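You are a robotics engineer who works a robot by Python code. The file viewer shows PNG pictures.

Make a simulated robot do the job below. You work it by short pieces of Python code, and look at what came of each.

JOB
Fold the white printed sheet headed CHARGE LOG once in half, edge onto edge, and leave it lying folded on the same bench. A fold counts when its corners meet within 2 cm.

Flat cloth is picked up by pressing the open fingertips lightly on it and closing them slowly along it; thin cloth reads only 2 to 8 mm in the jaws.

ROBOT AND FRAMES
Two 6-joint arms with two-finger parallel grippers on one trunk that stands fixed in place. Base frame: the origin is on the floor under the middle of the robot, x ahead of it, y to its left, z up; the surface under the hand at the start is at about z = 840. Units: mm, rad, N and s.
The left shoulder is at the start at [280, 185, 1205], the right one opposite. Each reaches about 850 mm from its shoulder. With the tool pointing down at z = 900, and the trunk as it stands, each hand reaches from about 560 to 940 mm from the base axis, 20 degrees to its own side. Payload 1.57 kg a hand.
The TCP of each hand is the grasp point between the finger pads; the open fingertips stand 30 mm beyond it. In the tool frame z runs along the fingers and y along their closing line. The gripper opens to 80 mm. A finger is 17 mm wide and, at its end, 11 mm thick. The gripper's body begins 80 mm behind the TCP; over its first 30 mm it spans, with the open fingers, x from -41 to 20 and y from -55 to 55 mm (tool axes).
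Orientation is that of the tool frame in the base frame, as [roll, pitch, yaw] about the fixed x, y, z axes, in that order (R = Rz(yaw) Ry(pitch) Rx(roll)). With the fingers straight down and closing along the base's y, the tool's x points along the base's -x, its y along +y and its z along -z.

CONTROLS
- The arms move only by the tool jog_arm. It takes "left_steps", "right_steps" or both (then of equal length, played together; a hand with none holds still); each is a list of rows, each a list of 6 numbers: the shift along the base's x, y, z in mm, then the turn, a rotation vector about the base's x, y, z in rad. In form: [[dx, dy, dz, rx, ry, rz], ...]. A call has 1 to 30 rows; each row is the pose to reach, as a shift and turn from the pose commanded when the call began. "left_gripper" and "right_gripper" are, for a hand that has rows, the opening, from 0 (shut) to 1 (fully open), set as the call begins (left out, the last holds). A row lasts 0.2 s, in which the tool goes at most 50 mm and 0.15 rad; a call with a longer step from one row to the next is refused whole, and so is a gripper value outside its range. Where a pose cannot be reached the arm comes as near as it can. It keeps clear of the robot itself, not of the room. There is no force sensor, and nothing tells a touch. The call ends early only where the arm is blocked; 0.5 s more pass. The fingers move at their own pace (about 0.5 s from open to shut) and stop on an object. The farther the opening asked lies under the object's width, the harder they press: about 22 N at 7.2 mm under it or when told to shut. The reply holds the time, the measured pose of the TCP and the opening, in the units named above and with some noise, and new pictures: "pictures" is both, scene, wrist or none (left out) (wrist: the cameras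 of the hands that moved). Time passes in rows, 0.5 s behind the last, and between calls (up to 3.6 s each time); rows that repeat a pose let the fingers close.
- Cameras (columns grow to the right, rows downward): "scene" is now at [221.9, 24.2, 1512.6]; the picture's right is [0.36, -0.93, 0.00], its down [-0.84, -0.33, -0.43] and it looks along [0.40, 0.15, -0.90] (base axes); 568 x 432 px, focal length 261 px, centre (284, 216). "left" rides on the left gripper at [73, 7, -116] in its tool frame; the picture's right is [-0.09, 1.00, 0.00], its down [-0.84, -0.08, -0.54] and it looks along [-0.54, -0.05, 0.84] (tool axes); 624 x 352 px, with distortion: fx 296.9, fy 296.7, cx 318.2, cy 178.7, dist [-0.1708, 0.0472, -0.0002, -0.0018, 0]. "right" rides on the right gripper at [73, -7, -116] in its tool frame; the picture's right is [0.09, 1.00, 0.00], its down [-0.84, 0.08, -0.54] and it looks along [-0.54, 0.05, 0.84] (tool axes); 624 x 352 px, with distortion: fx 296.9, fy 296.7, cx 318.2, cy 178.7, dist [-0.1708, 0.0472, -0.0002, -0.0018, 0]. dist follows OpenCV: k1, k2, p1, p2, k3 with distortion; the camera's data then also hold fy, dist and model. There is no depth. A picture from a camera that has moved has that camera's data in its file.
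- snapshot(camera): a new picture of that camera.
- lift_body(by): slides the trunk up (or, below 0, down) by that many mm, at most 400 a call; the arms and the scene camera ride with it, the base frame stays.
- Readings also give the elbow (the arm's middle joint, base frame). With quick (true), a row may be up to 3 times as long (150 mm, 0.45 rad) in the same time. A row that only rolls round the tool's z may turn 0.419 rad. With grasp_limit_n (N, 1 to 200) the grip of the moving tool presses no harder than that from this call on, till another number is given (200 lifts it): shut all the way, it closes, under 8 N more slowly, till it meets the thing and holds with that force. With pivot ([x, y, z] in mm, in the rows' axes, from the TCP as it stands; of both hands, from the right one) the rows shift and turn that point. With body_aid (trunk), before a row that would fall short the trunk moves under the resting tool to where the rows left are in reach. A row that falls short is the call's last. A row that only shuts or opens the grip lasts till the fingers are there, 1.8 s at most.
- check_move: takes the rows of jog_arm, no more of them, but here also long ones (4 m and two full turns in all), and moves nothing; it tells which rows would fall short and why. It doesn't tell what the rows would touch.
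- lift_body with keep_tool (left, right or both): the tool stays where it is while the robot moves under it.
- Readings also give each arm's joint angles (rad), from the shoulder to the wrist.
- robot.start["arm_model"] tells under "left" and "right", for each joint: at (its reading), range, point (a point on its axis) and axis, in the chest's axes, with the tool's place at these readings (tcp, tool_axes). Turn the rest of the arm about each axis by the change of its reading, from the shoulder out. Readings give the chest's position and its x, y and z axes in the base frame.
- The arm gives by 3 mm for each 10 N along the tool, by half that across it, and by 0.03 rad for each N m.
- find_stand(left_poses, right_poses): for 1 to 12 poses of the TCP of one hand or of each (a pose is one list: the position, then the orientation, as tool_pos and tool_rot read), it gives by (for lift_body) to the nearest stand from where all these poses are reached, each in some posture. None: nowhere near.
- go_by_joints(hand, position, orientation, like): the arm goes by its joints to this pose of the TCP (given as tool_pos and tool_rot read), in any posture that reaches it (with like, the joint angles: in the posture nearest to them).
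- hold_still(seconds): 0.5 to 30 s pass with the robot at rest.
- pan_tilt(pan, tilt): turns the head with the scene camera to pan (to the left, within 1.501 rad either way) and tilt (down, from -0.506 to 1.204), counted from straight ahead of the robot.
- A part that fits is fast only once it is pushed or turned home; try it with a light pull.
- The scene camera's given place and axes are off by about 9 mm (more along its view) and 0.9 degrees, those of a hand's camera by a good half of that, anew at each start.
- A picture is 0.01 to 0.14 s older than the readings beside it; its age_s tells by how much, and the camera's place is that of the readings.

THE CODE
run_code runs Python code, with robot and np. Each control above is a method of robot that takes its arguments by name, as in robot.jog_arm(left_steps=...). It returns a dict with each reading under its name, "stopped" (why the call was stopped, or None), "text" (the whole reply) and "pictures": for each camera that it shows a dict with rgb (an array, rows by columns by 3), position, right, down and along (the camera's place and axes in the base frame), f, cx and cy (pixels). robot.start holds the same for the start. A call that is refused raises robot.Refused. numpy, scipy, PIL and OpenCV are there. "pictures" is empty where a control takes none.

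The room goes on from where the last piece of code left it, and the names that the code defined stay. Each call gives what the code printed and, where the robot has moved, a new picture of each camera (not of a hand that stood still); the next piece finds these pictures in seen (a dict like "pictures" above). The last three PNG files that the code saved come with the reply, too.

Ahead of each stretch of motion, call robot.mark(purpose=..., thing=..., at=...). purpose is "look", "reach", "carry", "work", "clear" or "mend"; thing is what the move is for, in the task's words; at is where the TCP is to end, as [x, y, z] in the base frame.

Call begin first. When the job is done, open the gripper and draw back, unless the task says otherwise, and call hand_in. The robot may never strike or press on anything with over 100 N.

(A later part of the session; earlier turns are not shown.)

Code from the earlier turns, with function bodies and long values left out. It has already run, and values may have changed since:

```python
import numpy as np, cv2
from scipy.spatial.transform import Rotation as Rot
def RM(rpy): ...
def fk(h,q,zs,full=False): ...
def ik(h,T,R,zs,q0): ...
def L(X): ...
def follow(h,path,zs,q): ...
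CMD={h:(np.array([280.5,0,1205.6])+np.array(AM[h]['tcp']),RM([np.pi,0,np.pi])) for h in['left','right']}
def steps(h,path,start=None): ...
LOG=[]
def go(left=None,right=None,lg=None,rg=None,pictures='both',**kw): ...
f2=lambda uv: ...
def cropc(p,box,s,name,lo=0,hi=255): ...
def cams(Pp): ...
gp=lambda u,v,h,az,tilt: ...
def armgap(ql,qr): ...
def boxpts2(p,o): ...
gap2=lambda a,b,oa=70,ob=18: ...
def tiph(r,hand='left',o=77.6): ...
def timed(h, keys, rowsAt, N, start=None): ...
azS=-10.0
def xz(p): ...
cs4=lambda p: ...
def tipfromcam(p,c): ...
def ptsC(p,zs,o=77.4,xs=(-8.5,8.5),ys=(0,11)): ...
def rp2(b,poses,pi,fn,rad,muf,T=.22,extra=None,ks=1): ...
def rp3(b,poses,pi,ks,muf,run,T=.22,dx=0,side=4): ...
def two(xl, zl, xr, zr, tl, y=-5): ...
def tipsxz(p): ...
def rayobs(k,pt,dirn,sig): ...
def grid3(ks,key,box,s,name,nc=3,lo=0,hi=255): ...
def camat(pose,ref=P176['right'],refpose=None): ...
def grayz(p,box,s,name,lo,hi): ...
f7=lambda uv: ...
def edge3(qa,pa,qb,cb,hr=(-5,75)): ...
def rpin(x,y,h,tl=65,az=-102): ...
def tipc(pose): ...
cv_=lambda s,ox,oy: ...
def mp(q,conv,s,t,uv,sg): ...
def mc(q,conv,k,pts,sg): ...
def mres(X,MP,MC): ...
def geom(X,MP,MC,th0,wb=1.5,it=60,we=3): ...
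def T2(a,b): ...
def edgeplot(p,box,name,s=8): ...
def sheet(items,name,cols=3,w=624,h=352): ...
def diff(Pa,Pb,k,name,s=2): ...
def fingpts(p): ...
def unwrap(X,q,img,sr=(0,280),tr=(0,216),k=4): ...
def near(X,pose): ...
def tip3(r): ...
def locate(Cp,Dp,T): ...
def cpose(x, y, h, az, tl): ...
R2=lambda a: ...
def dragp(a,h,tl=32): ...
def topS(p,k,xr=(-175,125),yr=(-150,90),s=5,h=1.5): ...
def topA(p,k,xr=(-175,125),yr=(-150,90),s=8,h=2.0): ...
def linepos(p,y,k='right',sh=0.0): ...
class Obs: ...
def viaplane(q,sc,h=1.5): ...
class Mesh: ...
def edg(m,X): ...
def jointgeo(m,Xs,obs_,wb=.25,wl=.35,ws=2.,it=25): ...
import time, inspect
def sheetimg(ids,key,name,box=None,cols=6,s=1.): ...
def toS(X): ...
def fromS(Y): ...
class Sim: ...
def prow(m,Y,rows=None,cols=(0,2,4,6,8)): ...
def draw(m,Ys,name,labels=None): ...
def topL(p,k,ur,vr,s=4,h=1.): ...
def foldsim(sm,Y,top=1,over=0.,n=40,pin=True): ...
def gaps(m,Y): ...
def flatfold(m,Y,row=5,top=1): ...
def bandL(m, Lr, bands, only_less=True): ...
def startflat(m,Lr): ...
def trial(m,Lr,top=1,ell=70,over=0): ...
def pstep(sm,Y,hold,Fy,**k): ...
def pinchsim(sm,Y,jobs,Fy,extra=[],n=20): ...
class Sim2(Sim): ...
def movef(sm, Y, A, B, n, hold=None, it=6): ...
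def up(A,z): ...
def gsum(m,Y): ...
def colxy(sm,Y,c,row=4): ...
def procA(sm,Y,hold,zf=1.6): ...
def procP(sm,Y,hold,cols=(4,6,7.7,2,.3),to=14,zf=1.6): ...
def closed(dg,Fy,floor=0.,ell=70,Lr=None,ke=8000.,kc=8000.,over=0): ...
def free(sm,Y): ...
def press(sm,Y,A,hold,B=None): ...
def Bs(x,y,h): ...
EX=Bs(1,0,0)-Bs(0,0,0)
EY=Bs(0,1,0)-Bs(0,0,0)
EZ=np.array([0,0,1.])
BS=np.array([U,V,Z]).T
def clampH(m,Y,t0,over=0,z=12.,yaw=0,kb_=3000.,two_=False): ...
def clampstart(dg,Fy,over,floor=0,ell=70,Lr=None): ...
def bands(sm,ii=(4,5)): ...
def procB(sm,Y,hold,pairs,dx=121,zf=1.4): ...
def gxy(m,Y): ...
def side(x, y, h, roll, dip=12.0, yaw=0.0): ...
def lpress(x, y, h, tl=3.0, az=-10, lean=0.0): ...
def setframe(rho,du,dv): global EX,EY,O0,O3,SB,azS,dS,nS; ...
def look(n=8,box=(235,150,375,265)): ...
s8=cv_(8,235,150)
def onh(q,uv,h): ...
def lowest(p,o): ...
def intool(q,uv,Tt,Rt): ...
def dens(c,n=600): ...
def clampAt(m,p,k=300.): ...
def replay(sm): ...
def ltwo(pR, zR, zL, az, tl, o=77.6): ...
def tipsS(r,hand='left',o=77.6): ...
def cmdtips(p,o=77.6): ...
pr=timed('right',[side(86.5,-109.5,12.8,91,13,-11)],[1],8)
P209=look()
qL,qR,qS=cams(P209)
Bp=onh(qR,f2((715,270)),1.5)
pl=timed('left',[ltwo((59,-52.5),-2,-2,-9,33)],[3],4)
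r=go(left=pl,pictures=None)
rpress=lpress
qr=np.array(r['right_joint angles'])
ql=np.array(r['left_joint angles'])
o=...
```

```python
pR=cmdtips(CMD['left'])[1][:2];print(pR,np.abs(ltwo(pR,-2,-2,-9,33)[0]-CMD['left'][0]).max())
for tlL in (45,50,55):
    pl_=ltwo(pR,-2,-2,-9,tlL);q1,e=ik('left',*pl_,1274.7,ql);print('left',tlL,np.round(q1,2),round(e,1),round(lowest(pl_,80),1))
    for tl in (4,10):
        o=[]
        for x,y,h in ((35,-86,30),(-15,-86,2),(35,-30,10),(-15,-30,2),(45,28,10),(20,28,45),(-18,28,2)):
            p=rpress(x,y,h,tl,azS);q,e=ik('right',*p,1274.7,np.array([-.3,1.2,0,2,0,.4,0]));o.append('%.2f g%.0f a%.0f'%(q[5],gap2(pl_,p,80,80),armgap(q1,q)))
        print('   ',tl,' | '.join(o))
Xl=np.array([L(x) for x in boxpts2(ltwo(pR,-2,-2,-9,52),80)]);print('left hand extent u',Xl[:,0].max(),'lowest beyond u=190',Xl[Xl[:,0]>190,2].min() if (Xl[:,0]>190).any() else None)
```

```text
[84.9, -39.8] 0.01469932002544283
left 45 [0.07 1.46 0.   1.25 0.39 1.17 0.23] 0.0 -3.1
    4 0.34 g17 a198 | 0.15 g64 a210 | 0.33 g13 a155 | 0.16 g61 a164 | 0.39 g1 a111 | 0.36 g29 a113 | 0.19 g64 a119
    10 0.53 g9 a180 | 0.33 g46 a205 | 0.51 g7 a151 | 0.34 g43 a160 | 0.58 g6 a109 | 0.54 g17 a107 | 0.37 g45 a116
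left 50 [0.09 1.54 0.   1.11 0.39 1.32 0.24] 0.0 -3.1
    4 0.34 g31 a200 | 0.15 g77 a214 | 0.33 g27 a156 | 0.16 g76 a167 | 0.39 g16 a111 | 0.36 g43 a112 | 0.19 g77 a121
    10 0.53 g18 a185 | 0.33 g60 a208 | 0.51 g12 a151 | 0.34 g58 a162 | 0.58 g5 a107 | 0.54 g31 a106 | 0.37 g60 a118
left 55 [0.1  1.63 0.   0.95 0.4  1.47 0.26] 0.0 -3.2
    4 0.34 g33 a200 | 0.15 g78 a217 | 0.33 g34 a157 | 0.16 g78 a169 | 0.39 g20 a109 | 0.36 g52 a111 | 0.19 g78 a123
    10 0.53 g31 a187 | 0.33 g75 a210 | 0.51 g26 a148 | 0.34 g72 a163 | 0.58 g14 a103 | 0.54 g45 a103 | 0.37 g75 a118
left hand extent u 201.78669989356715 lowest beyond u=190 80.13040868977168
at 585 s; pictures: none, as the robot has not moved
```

```python
pr1=timed('right',[side(93,-108,19,91,13,8),side(85,-127,23,90,14,12),side(74,-150,30,86,18,15)],[2,4,6],6)
Q1=follow('right',pr1,1274.7,qr);print([round(q[3],2) for q,e in Q1],max(e for q,e in Q1))
pend=rpress(8,-86,78,7,azS);qe,e=ik('right',*pend,1274.7,np.array([-.3,1.2,0,2,0,.4,0]));qa=Q1[-1][0];N=24;pr2=[]
for k in range(1,N+1):
    a=k/N;a=a+.12*np.sin(np.pi*a)*a*.6;a=min(a,1.);T_,R_=fk('right',qa+(qe-qa)*a,1274.7);b=a**1.5
    tip=(1-a)*(pr1[-1][0]+30*pr1[-1][1][:,2])+a*(pend[0]+30*pend[1][:,2])+np.sin(np.pi*a)*(EZ*42-EY*28-EX*8);pr2.append((tip-30*R_[:,2],R_))
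pr2[-1]=pend
pl=timed('left',[ltwo(pR,-2,-2,-9,t) for t in (37,42.5,48,52)],[3,6,9,12],6+N)
print(steps('right',pr1+pr2),steps('left',pl));Q2=follow('right',pr2,1274.7,qa);print([np.round(q,2).tolist() for q,e in Q2[::5]],max(e for q,e in Q2))
def lowS(p,o):
    X=np.array([xz(L(x)) for x in boxpts2(p,o)]);on=(X[:,1]>-150)&(X[:,0]>-40)&(X[:,0]<125);return X[on,2].min() if on.any() else 99
print('gap',min(gap2(a,b,80,80) for a,b in zip(pl[6:],pr2)),'over sheet',[round(lowS(p,80)) for p in pr2[1::2]],'bench',[round(lowest(p,80)) for p in pr2[:8]])
```

```text
[np.float64(0.4), np.float64(0.46), np.float64(0.6), np.float64(0.72), np.float64(0.83), np.float64(0.95)] 1.2905163457629491e-11
(np.float64(14.178114955041602), 0.15272685714457576) (np.float64(1.0340426672074088), 0.03312042937264098)
[[0.11, 1.66, 0.0, 0.99, 1.0, 1.44, 1.87], [0.01, 1.4, 0.0, 1.17, 0.71, 1.32, 1.5], [-0.14, 1.19, 0.0, 1.36, 0.45, 1.14, 1.06], [-0.31, 1.05, 0.0, 1.58, 0.25, 0.89, 0.6], [-0.46, 0.97, 0.0, 1.79, 0.09, 0.59, 0.19]] 7.545554499923242e-12
gap 56.66781651981074 over sheet [79, 89, 97, 102, 80, 82, 84, 88, 88, 86, 82, 77] bench [-11, 8, 16, 89, 93, 50, 54, 61]
at 585 s; pictures: none, as the robot has not moved
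```

```python
N=25;pr2=[]
for k in range(1,N+1):
    a=k/N;a=a+.04*np.sin(np.pi*a)*a;T_,R_=fk('right',qa+(qe-qa)*a,1274.7)
    tip=(1-a)*(pr1[-1][0]+30*pr1[-1][1][:,2])+a*(pend[0]+30*pend[1][:,2])+np.sin(np.pi*a)*(EZ*42-EY*28-EX*8);pr2.append((tip-30*R_[:,2],R_))
pr2[-1]=pend;pa=pr1+pr2[:7];pb=pr2[7:];pl=pl[:13];print(steps('right',pa+pb),[round(lowest(p,6)) for p in pa],round(lowest(pa[-1],80)))
if steps('right',pa+pb)[1]<.149:
    robot.mark(purpose='reach',thing='fold of the CHARGE LOG sheet',at=[float(v) for v in pend[0]])
    r=go(left=pl,right=pa,pictures=None);r=go(right=pb,rg=1.,pictures=None,grasp_limit_n=200);print(tipsS(r),tipsS(r,'right'));P210=look()
```

```text
(np.float64(14.178114955041602), 0.14196529759797621) [2, 5, 7, 9, 12, 16, 23, 30, 37, 44, 51, 57, 64] 55
t 588.3 stopped None chest [279.1, 0.1, 1274.8]
left tip [ 35.13 -68.68   7.26] err [ 3.16 -1.66  2.43] rot err mrad [ 2.42  5.11 -2.91] open 80.0 q [0.094, 1.574, 0.0, 1.042, 0.394, 1.389, 0.248]
right tip [ -28.31 -215.6    77.9 ] err [-0.35  0.3   0.98] rot err mrad [-1.23 -6.47 -0.95] open 7.2 q [-0.003, 1.372, 0.0, 1.194, 0.677, 1.299, 1.45]
t 592.4 stopped None chest [279.1, 0.2, 1274.8]
left tip [ 35.17 -68.69   7.21] err [ 3.16 -1.66  2.43] rot err mrad [ 2.11  3.14 -2.9 ] open 80.0 q [0.094, 1.574, 0.0, 1.042, 0.394, 1.389, 0.248]
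right tip [ -54.64 -141.72   78.94] err [-0.23 -0.39  0.92] rot err mrad [6.2  2.64 1.83] open 80.0 q [-0.532, 0.941, 0.0, 1.895, 0.005, 0.433, -0.026]
[[84.4, 47.8, 0.6], [88.1, -40.7, 0.4]] [[16.1, -41.9, 78.1], [16.2, -130.5, 77.6]]
at 592 s; pictures: scene, right, left, scene.png, left.png, right.png
```

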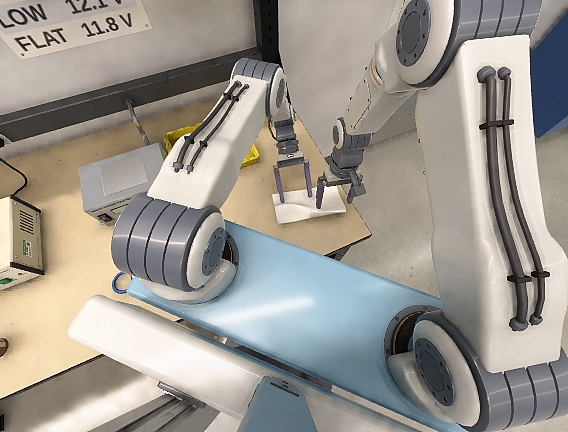

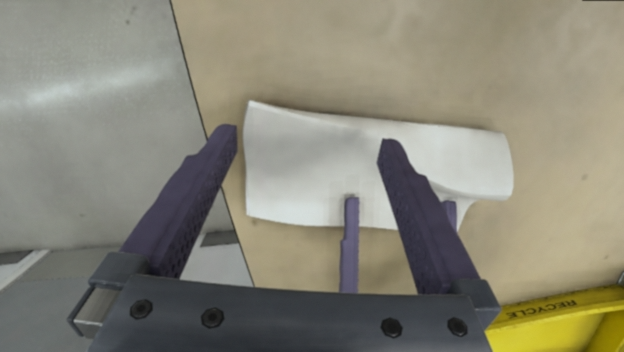

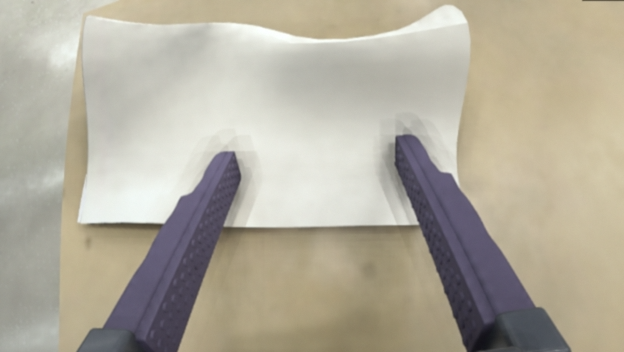

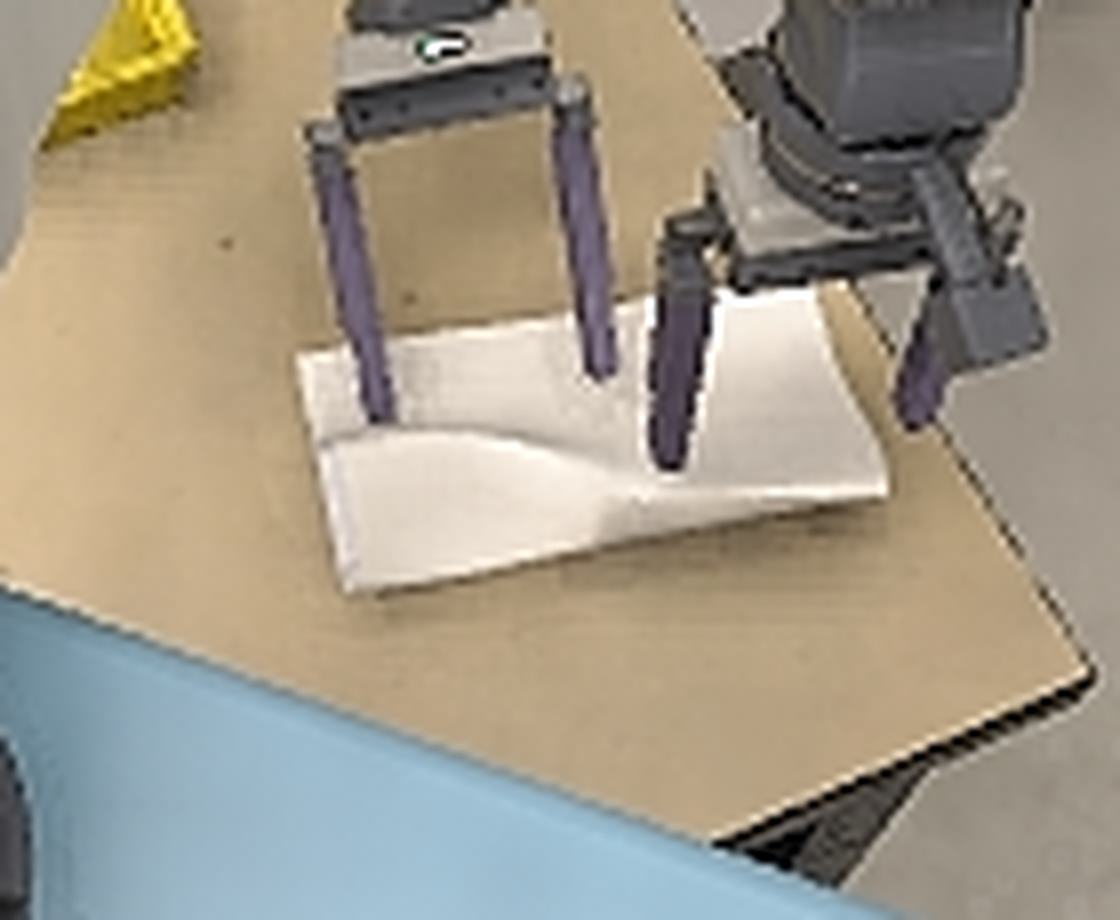

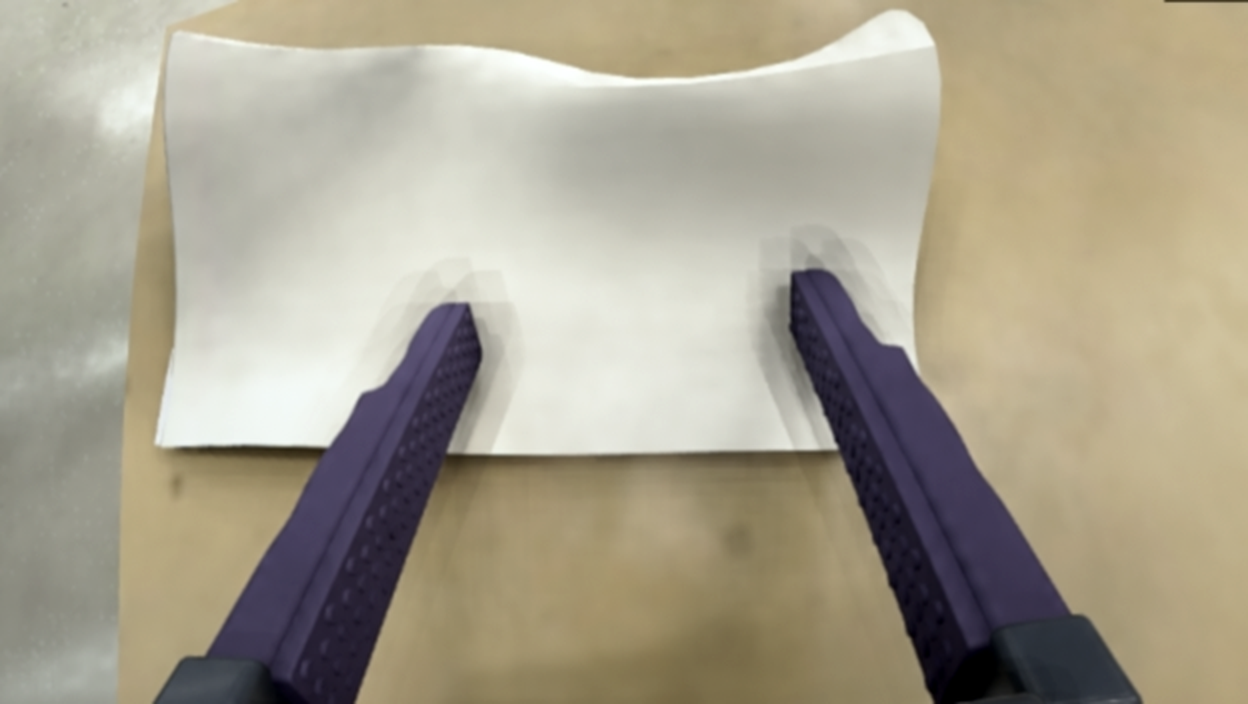

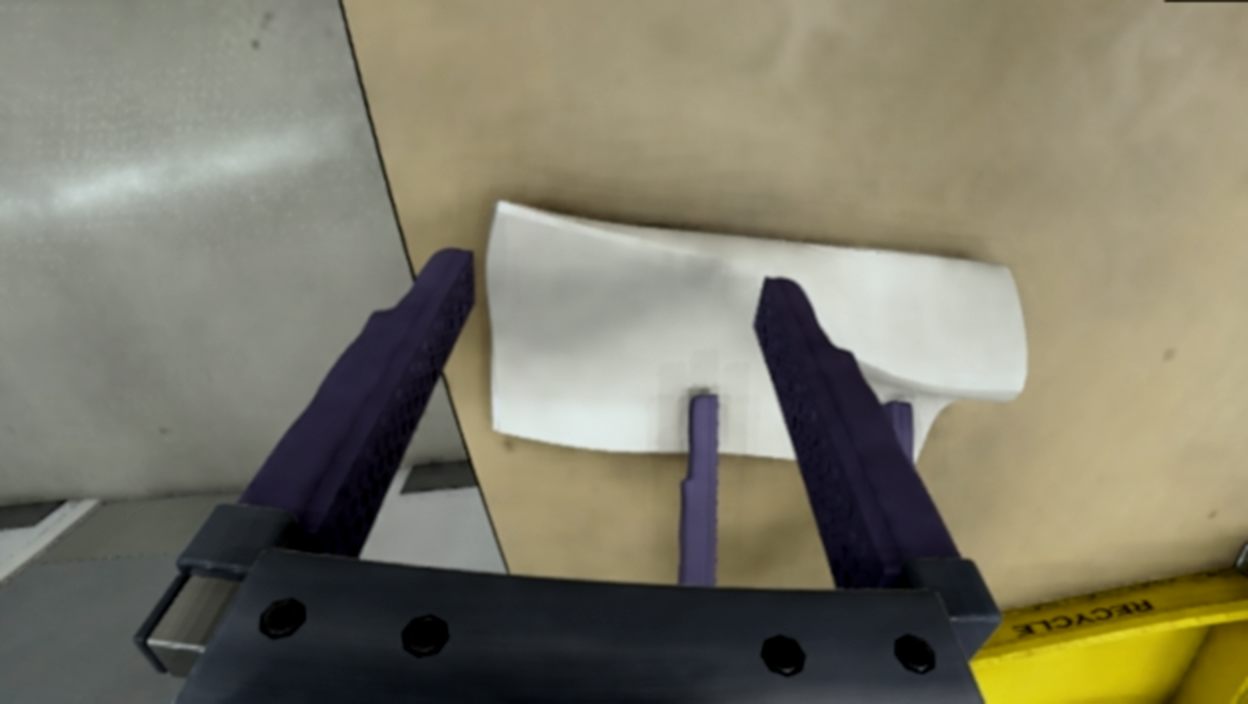

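```python
qL,qR,qS=cams(P210)
print('C',T2((qL,f2((159,444))),(qR,f2((492,430)))),'B',[onh(qL,f2((155,446)),h) for h in (1,4)],'D',onh(qS,s8((296,357)),2.5))
print('nose R',T2((qL,f2((176,31))),(qR,f2((499,201)))),T2((qS,s8((887,493))),(qR,f2((499,201)))))
print('nose L',T2((qS,s8((350,594))),(qR,f2((1007,266)))),T2((qL,f2((897,10))),(qR,f2((1007,266)))))
print('crest L',T2((qL,f2((935,45))),(qR,f2((1024,385)))))
cR=dens([f2(p) for p in ((499,201),(490,235),(486,270),(489,310),(493,360),(492,430))]);pts=[(168,60),(165,110),(171,170),(176,250),(174,340)]
for p,o in zip(pts,edge3(qL,[f2(p) for p in pts],qR,cR)): print('right edge',p,o)
cR=dens([f2(p) for p in ((1007,266),(1020,300),(1027,345),(1024,385),(1010,400))]);pts=[(910,13),(925,27),(935,45),(941,90),(936,150)]
for p,o in zip(pts,edge3(qL,[f2(p) for p in pts],qR,cR,(-5,90))): print('left edge',p,o)
cS=dens([s8(p) for p in ((350,594),(450,572),(560,549),(680,524),(780,506),(887,497))]);pts=[(550,212),(620,224),(700,232),(780,240),(860,247),(940,257)]
for p,o in zip(pts,edge3(qR,[f2(p) for p in pts],qS,cS)): print('nose',p,o)
cS=dens([s8(p) for p in ((330,447),(400,430),(470,430),(530,445),(590,466),(650,480),(750,488),(885,487))]);pts=[(250,45),(330,50),(430,45),(520,57),(600,80),(680,85),(780,73),(860,58)]
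for p,o in zip(pts,edge3(qL,[f2(p) for p in pts],qS,cS)): print('crest',p,o)
```

```text
C ([109.5, -138.2, 3.4], 1.5) B [array([ 108.9, -140.5,    1. ]), array([ 109.5, -137.2,    4. ])] D [113.6  78.4   2.5]
nose R ([-6.1, -127.3, 46.1], 0.5) ([-4.2, -129.5, 37.8], 0.3)
nose L ([2.8, 76.3, 15.3], 2.1) ([2.1, 75.9, 28.4], 6.9)
crest L ([40.9, 73.4, 55.9], 0.6)
right edge (168, 60) [[1.4, -130.0, 42.8]]
right edge (165, 110) [[13.7, -133.4, 35.5]]
right edge (171, 170) [[27.6, -136.2, 24.8]]
right edge (176, 250) [[49.6, -137.4, 13.5]]
right edge (174, 340) [[76.5, -138.0, 5.0]]
left edge (910, 13) [[37.9, 67.2, 62.1]]
left edge (925, 27) []
left edge (935, 45) []
left edge (941, 90) [[32.2, 85.6, 33.6], [47.6, 75.7, 49.9]]
left edge (936, 150) []
nose (550, 212) [[1.3, -113.2, 24.8], [1.1, -113.1, 25.8]]
nose (620, 224) [[4.0, -87.5, 22.8], [3.8, -87.5, 23.8]]
nose (700, 232) [[5.1, -57.0, 18.8], [4.9, -57.2, 19.5], [4.8, -57.3, 20.2], [4.6, -57.4, 21.0]]
nose (780, 240) [[6.7, -23.5, 11.2], [6.6, -23.7, 12.0], [6.4, -23.9, 12.8], [6.2, -24.2, 13.5], [6.0, -24.4, 14.2]]
nose (860, 247) [[6.3, 11.3, 9.3], [6.2, 11.1, 9.8], [6.0, 10.8, 10.2], [5.9, 10.5, 11.0], [5.8, 10.3, 11.5]]
nose (940, 257) [[9.0, 55.6, -3.0], [8.9, 55.3, -2.5], [8.8, 55.0, -2.0], [8.7, 54.7, -1.5], [8.6, 54.4, -1.0], [8.4, 54.1, -0.5]]
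crest (250, 45) [[1.0, -101.9, 42.2]]
crest (330, 50) [[6.7, -75.6, 40.2]]
crest (430, 45) [[14.1, -43.6, 42.8]]
crest (520, 57) [[24.7, -18.3, 44.5]]
crest (600, 80) [[36.2, 1.5, 45.7]]
crest (680, 85) [[43.0, 19.5, 49.2]]
crest (780, 73) [[45.3, 40.3, 53.5]]
crest (860, 58) [[44.7, 56.6, 56.5]]
at 592 s; pictures: none, as the robot has not moved
```

```python
az=azS-4
ks=[rpress(15,-84,56,7,az),rpress(13,-84,43,7,az),rpress(5,-84,29,7,az),rpress(0,-84,18,7,az)]
pr=timed('right',ks,[2,4,8,11],11);print(steps('right',pr),min(gap2(CMD['left'],p,80,80) for p in pr))
robot.mark(purpose='work',thing='fold of the CHARGE LOG sheet: crease its right half',at=[float(v) for v in pr[-1][0]])
r=go(right=pr,pictures=None);print(tipsS(r),tipsS(r,'right'));P211=look()
```

```text
(np.float64(13.277869103152064), 0.04799655442984415) 48.69918852642037
t 595.1 stopped None chest [278.9, 0.2, 1274.8]
left tip [ 32.5  -68.57   8.06] err [ 0.54 -1.53  3.23] rot err mrad [5.44 4.65 0.15] open 79.2 q [0.093, 1.574, 0.0, 1.042, 0.398, 1.391, 0.253]
right tip [ -60.82 -137.96   20.  ] err [ 0.71 -0.17  2.02] rot err mrad [ 4.64 -7.71 -1.45] open 80.0 q [-0.531, 1.096, 0.0, 1.857, 0.052, 0.305, 0.0]
[[81.6, 47.4, 1.5], [85.6, -41.1, 1.1]] [[12.5, -40.2, 19.3], [6.2, -128.6, 18.7]]
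at 595 s; pictures: scene, right, scene.png, left.png, right.png
```

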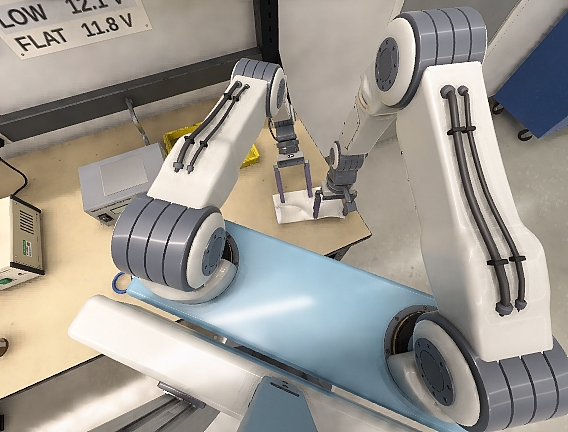

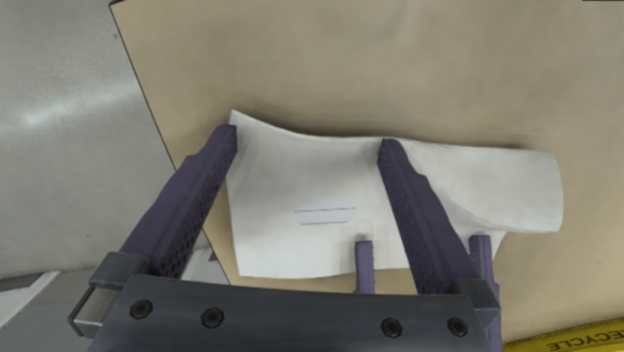

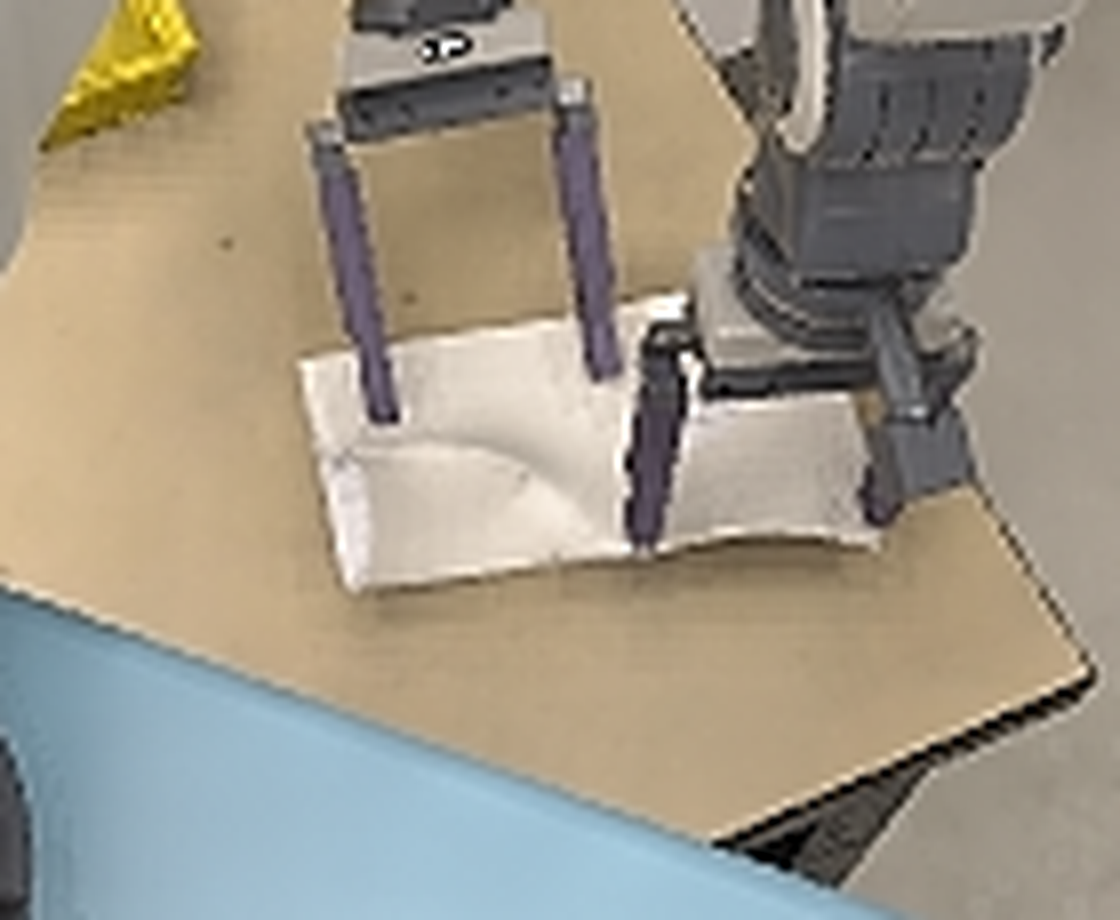

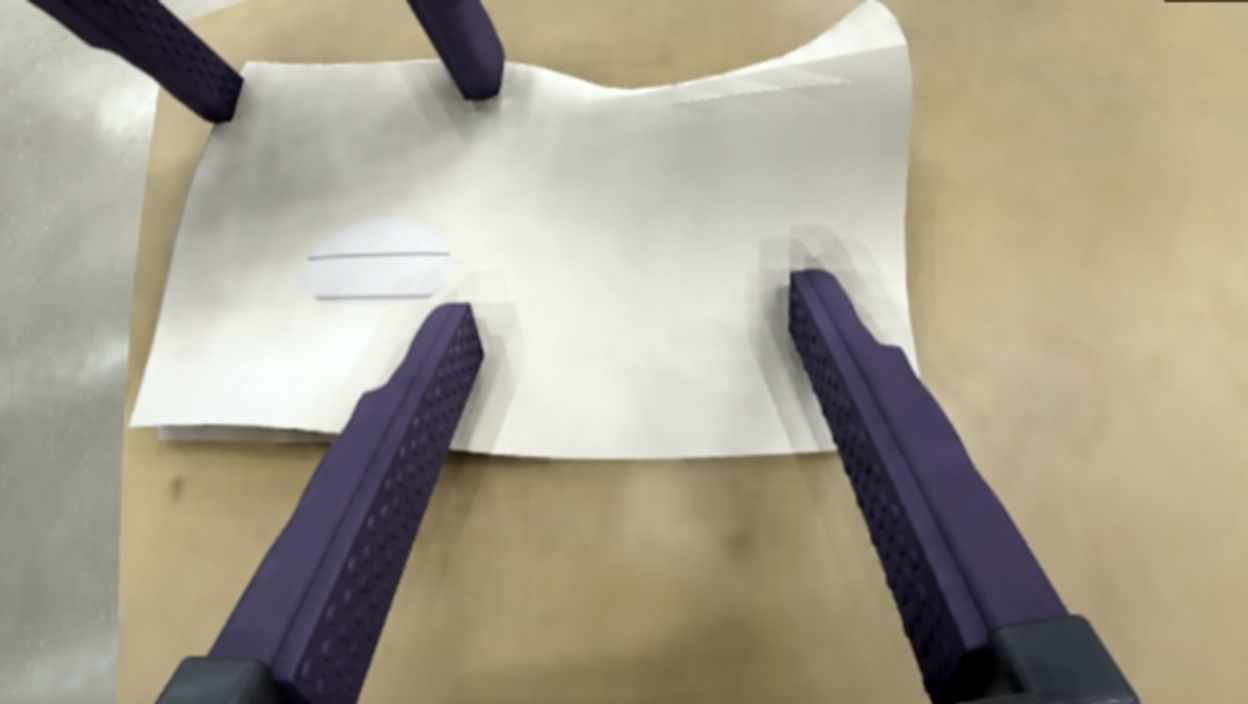

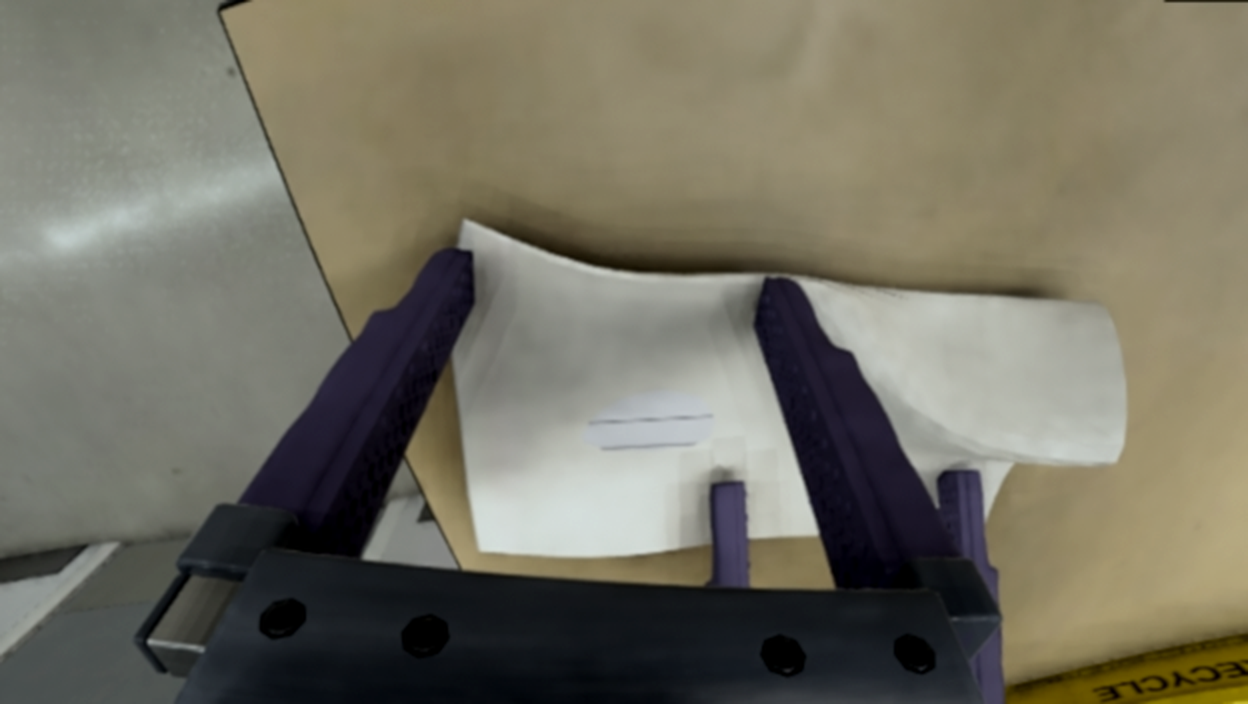

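```python
qL,qR,qS=cams(P211)
for a,b in (((309,258),(589,423)),((447,253),(713,415)),((318,298),(601,449)),((431,296),(695,444)),((388,217),(668,391))): print(T2((qL,f2(a)),(qR,f2(b))))
print('C',T2((qL,f2((130,427))),(qR,f2((479,551)))),'B',[onh(qL,f2((158,438)),h) for h in (1,4)])
print('nose R',T2((qL,f2((245,63))),(qR,f2((464,219)))))
cS=dens([s8(p) for p in ((355,594),(450,577),(560,561),(640,552),(700,540),(770,532),(830,537),(878,548))]);pts=[(520,243),(600,267),(680,274),(750,274),(850,285),(950,293),(1050,299)]
for p,o in zip(pts,edge3(qR,[f2(p) for p in pts],qS,cS)): print('nose',p,o)
cL=dens([f2(p) for p in ((245,63),(330,64),(430,60),(520,63),(570,78),(620,89),(700,80),(780,58),(830,30),(872,0))]);pts=[(520,243),(600,267),(680,274),(750,274)]
for p,o in zip(pts,edge3(qR,[f2(p) for p in pts],qL,cL)): print('nose2',p,o)
cropc(P211['right'],(215,95,435,290),5,'a.png',120,230);cropc(P211['left'],(55,15,275,230),5,'b.png',140,255)
```

```text
([53.3, -93.2, 9.0], 1.3)
([53.0, -50.7, 4.5], 0.9)
([65.6, -89.3, 6.6], 1.3)
([65.9, -55.4, 3.0], 1.5)
([41.4, -68.1, 8.9], 0.1)
C ([105.5, -135.3, 17.2], 0.9) B [array([ 104.8, -140.7,    1. ]), array([ 105.5, -137.5,    4. ])]
nose R ([-18.6, -126.0, 22.3], 0.4)
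nose (520, 243) [[-9.5, -112.9, 14.5]]
nose (600, 267) [[-2.0, -90.2, 12.8], [-2.2, -90.2, 13.5]]
nose (680, 274) [[1.1, -66.3, 8.8], [0.8, -66.4, 9.8], [0.5, -66.5, 10.5], [0.3, -66.6, 11.2], [-0.0, -66.7, 12.2], [-0.3, -66.8, 13.0], [-0.6, -66.9, 14.0]]
nose (750, 274) [[0.9, -44.7, 8.0], [0.5, -45.0, 9.2], [0.1, -45.3, 10.5], [-0.1, -45.4, 11.0], [-0.3, -45.6, 11.8], [-0.5, -45.7, 12.2], [-0.7, -45.9, 13.0], [-0.9, -46.0, 13.5], [-1.1, -46.1, 14.0], [-1.3, -46.3, 14.8], [-1.5, -46.4, 15.2], [-1.9, -46.7, 16.5], [-2.3, -47.0, 17.8], [-2.9, -47.4, 19.5]]
nose (850, 285) [[7.8, -7.0, -4.2], [7.5, -7.5, -3.2], [7.2, -7.8, -2.5], [7.0, -8.1, -1.8], [6.6, -8.5, -0.8], [6.4, -8.7, -0.2], [6.2, -9.1, 0.5], [6.0, -9.3, 1.0], [5.8, -9.6, 1.8], [5.3, -10.1, 3.0]]
nose (950, 293) [[9.7, 31.0, -4.8], [9.4, 30.6, -4.0], [9.2, 30.1, -3.2], [8.9, 29.6, -2.5], [8.5, 28.8, -1.2], [8.2, 28.4, -0.5], [7.8, 27.6, 0.8], [7.5, 27.1, 1.5], [6.8, 25.8, 3.5], [6.1, 24.6, 5.5]]
nose (1050, 299) [[10.5, 72.9, -4.5]]
nose2 (520, 243) [[-12.5, -111.0, 25.2]]
nose2 (600, 267) [[-6.4, -89.8, 26.5]]
nose2 (680, 274) [[-4.4, -68.1, 25.5]]
nose2 (750, 274) [[-3.9, -48.2, 22.8]]
at 595 s; pictures: a.png, b.png
```

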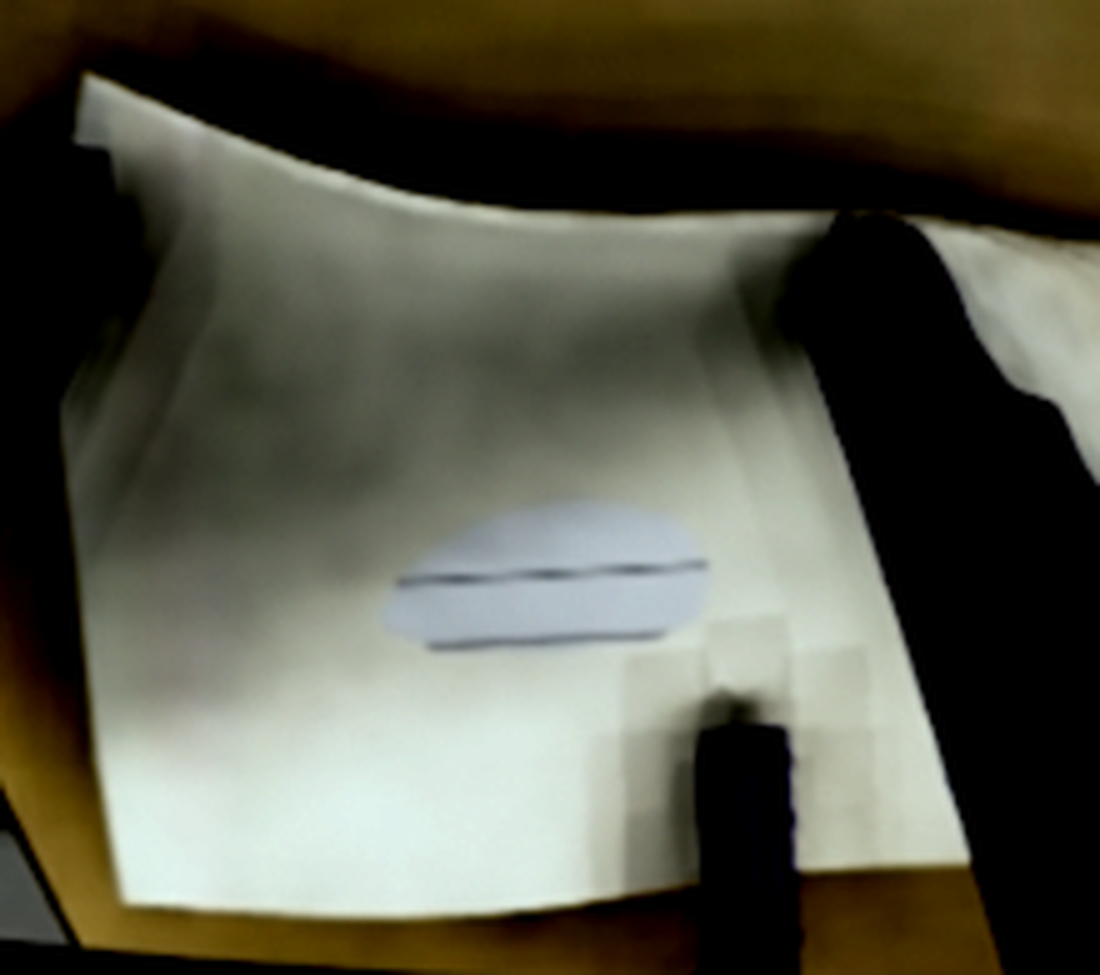

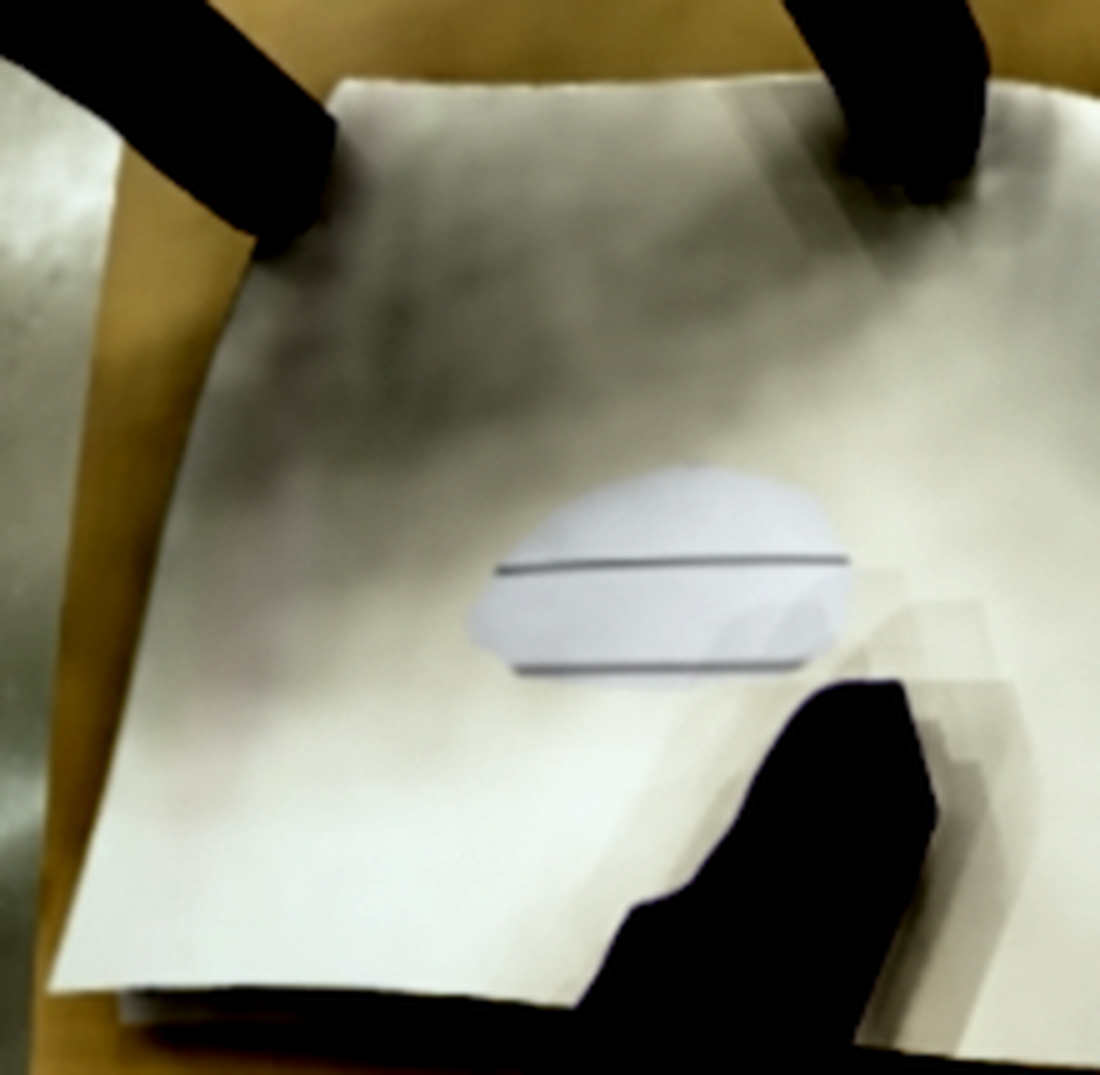

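```python
ks=[rpress(-2,-81,12,7,az),rpress(-5,-79,5,7,az),rpress(-6,-78,-2.5,7,az)]
pr=timed('right',ks,[3,7,12],14)
robot.mark(purpose='work',thing='fold of the CHARGE LOG sheet: crease its right half',at=[float(v) for v in pr[-1][0]])
r=go(right=pr,pictures=None);print(tipsS(r),tipsS(r,'right'));P212=look()
```

```text
t 598.0 stopped None chest [278.8, 0.0, 1275.0]
left tip [ 32.52 -68.39   7.74] err [ 0.54 -1.39  2.93] rot err mrad [ 0.35  4.43 -5.39] open 79.2 q [0.093, 1.574, 0.0, 1.042, 0.396, 1.389, 0.248]
right tip [ -65.29 -132.03    2.01] err [ 0.95 -1.31  4.52] rot err mrad [ 3.94 -6.48 -5.33] open 80.0 q [-0.545, 1.143, 0.0, 1.85, 0.051, 0.264, 0.017]
[[81.8, 47.6, 1.0], [85.4, -41.0, 1.0]] [[7.1, -35.4, 1.3], [0.5, -123.7, 0.8]]
at 598 s; pictures: scene, right, scene.png, left.png, right.png
```

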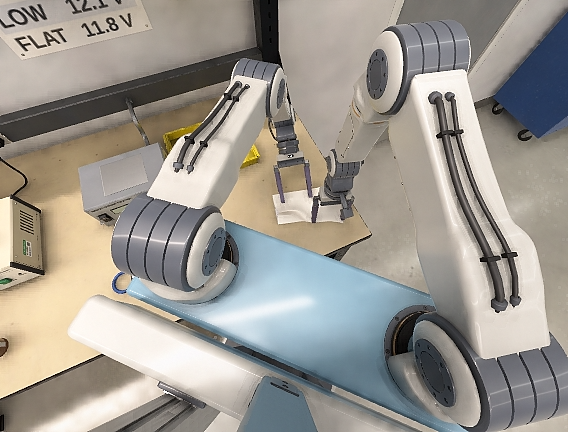

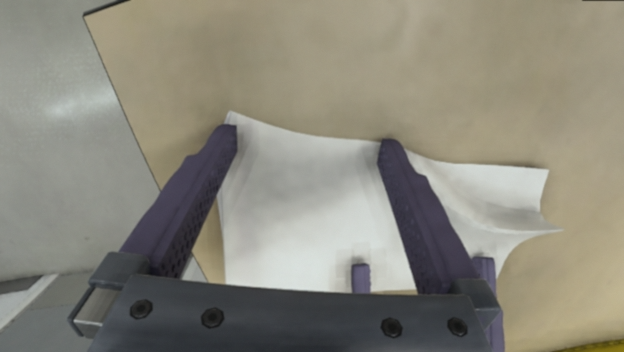

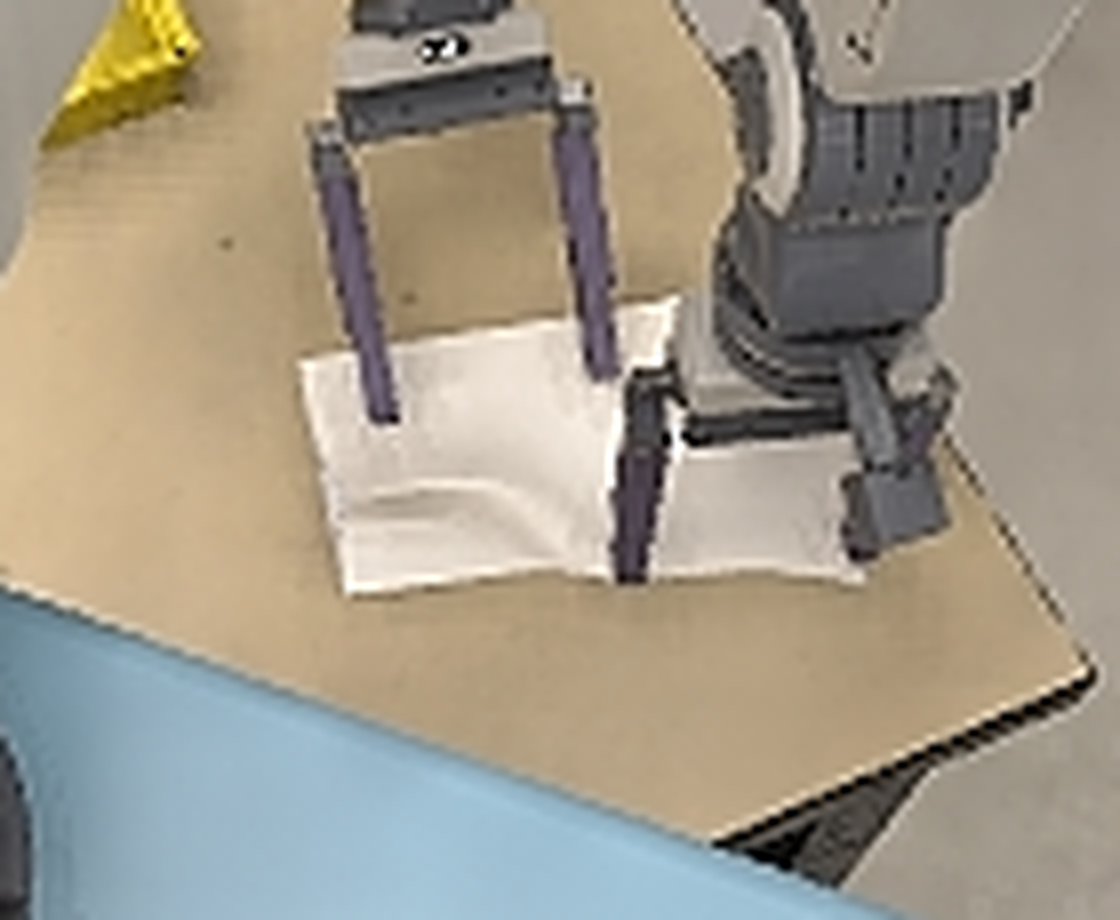

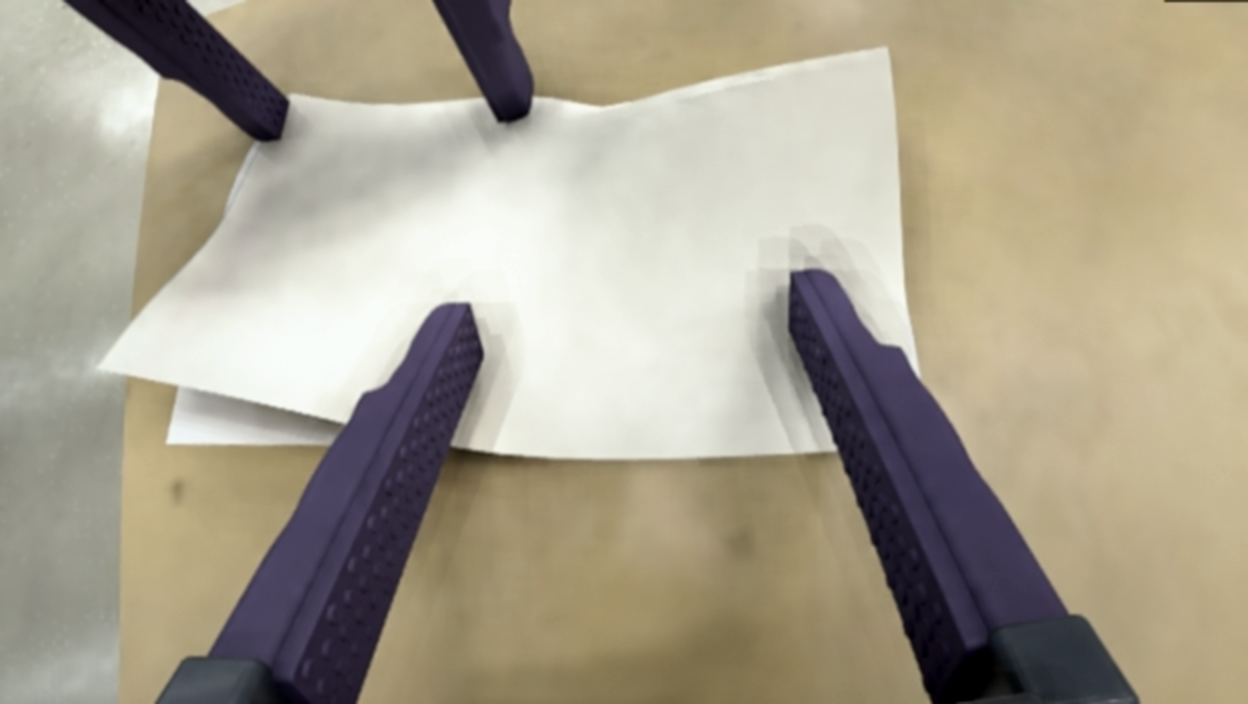

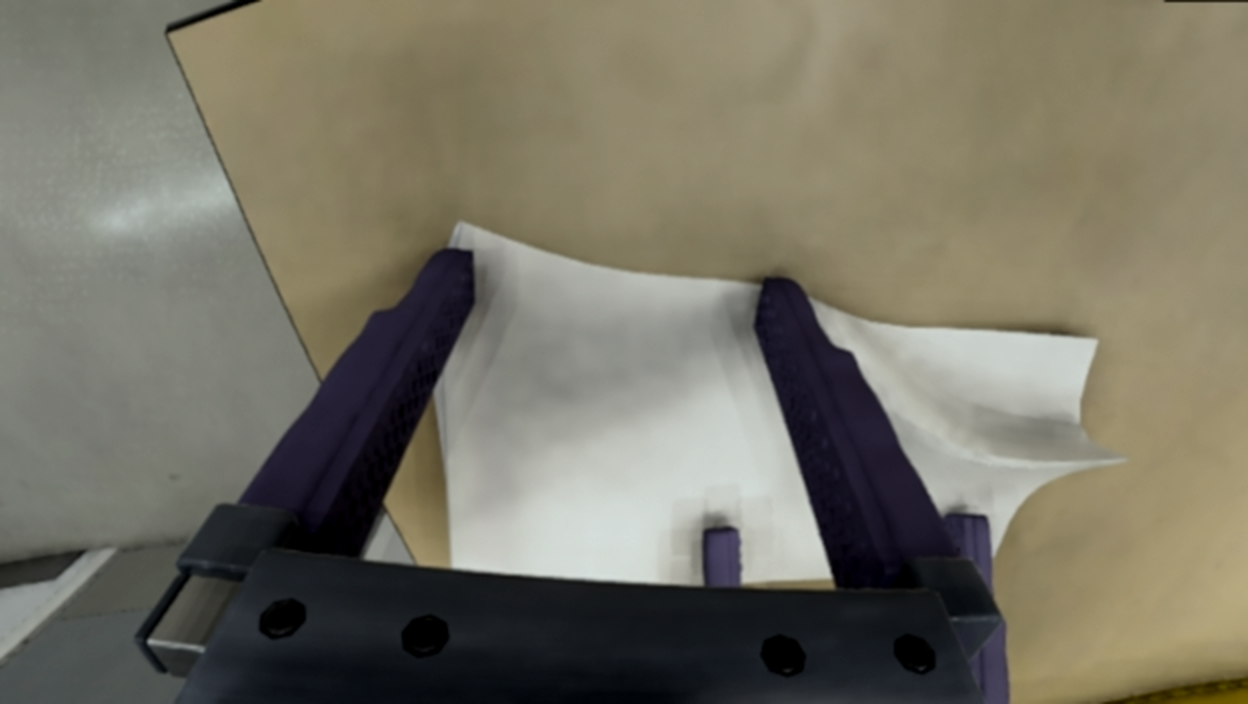

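```python
print(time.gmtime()[3:5])
qL,qR,qS=cams(P212)
print('C',[onh(qL,f2((97,369)),h) for h in (20,30,40)],'B',onh(qL,f2((166,443)),1))
print('nose R',T2((qL,f2((289,94))),(qR,f2((459,222)))),'nose L',T2((qS,s8((345,596))),(qR,f2((1097,340)))),'crest L',T2((qL,f2((888,47))),(qR,f2((1128,461)))))
cL=dens([f2(p) for p in ((888,47),(896,130),(902,220),(906,300),(917,370))]);pts=[(1080,470),(1040,485),(1018,510),(1000,540)]
for p,o in zip(pts,edge3(qR,[f2(p) for p in pts],qL,cL)): print('left edge',p,o)
print('valley',[onh(qR,f2((1080,422)),h) for h in (3,8,14)])
cL=dens([f2(p) for p in ((888,47),(780,66),(690,88),(605,106),(560,98),(533,97))]);pts=[(1060,464),(1000,462),(950,448),(910,418),(880,385),(850,345)]
for p,o in zip(pts,edge3(qR,[f2(p) for p in pts],qL,cL)): print('crest',p,o)
print('nose',[onh(qR,f2(p),3) for p in ((560,255),(650,274),(755,285),(815,301),(880,324),(980,329))])
cropc(P212['right'],(385,125,585,290),6,'a.png',130,230);cropc(P212['scene'],(265,185,335,230),16,'b.png',170,255)
```

```text
(14, 37)
C [array([  89.5, -147.5,   20. ]), array([  93.4, -134.6,   30. ]), array([  97.3, -121.7,   40. ])] B [ 107.1 -136.9    1. ]
nose R ([-22.6, -123.0, 0.8], 0.6) nose L ([6.7, 77.1, 4.1], 1.8) crest L ([29.0, 67.6, 43.5], 1.3)
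left edge (1080, 470) [[48.0, 73.5, 22.0]]
left edge (1040, 485) [[67.3, 76.6, 5.2]]
left edge (1018, 510) [[84.6, 77.5, -1.0]]
left edge (1000, 540) []
valley [array([41.3, 85.1,  3. ]), array([38.1, 79.9,  8. ]), array([34.2, 73.7, 14. ])]
crest (1060, 464) [[30.5, 44.5, 41.2]]
crest (1000, 462) [[31.5, 27.1, 38.0]]
crest (950, 448) [[29.9, 13.4, 33.0]]
crest (910, 418) [[24.5, 3.0, 25.5]]
crest (880, 385) [[17.6, -5.0, 18.8]]
crest (850, 345) [[8.5, -13.3, 11.8]]
nose [array([-13.6, -95.7,   3. ]), array([ -8.4, -70.8,   3. ]), array([ -5.8, -41. ,   3. ]), array([ -1.4, -22.7,   3. ]), array([ 5.4, -1.2,  3. ]), array([ 6.3, 32.9,  3. ])]
at 598 s; pictures: a.png, b.png
```

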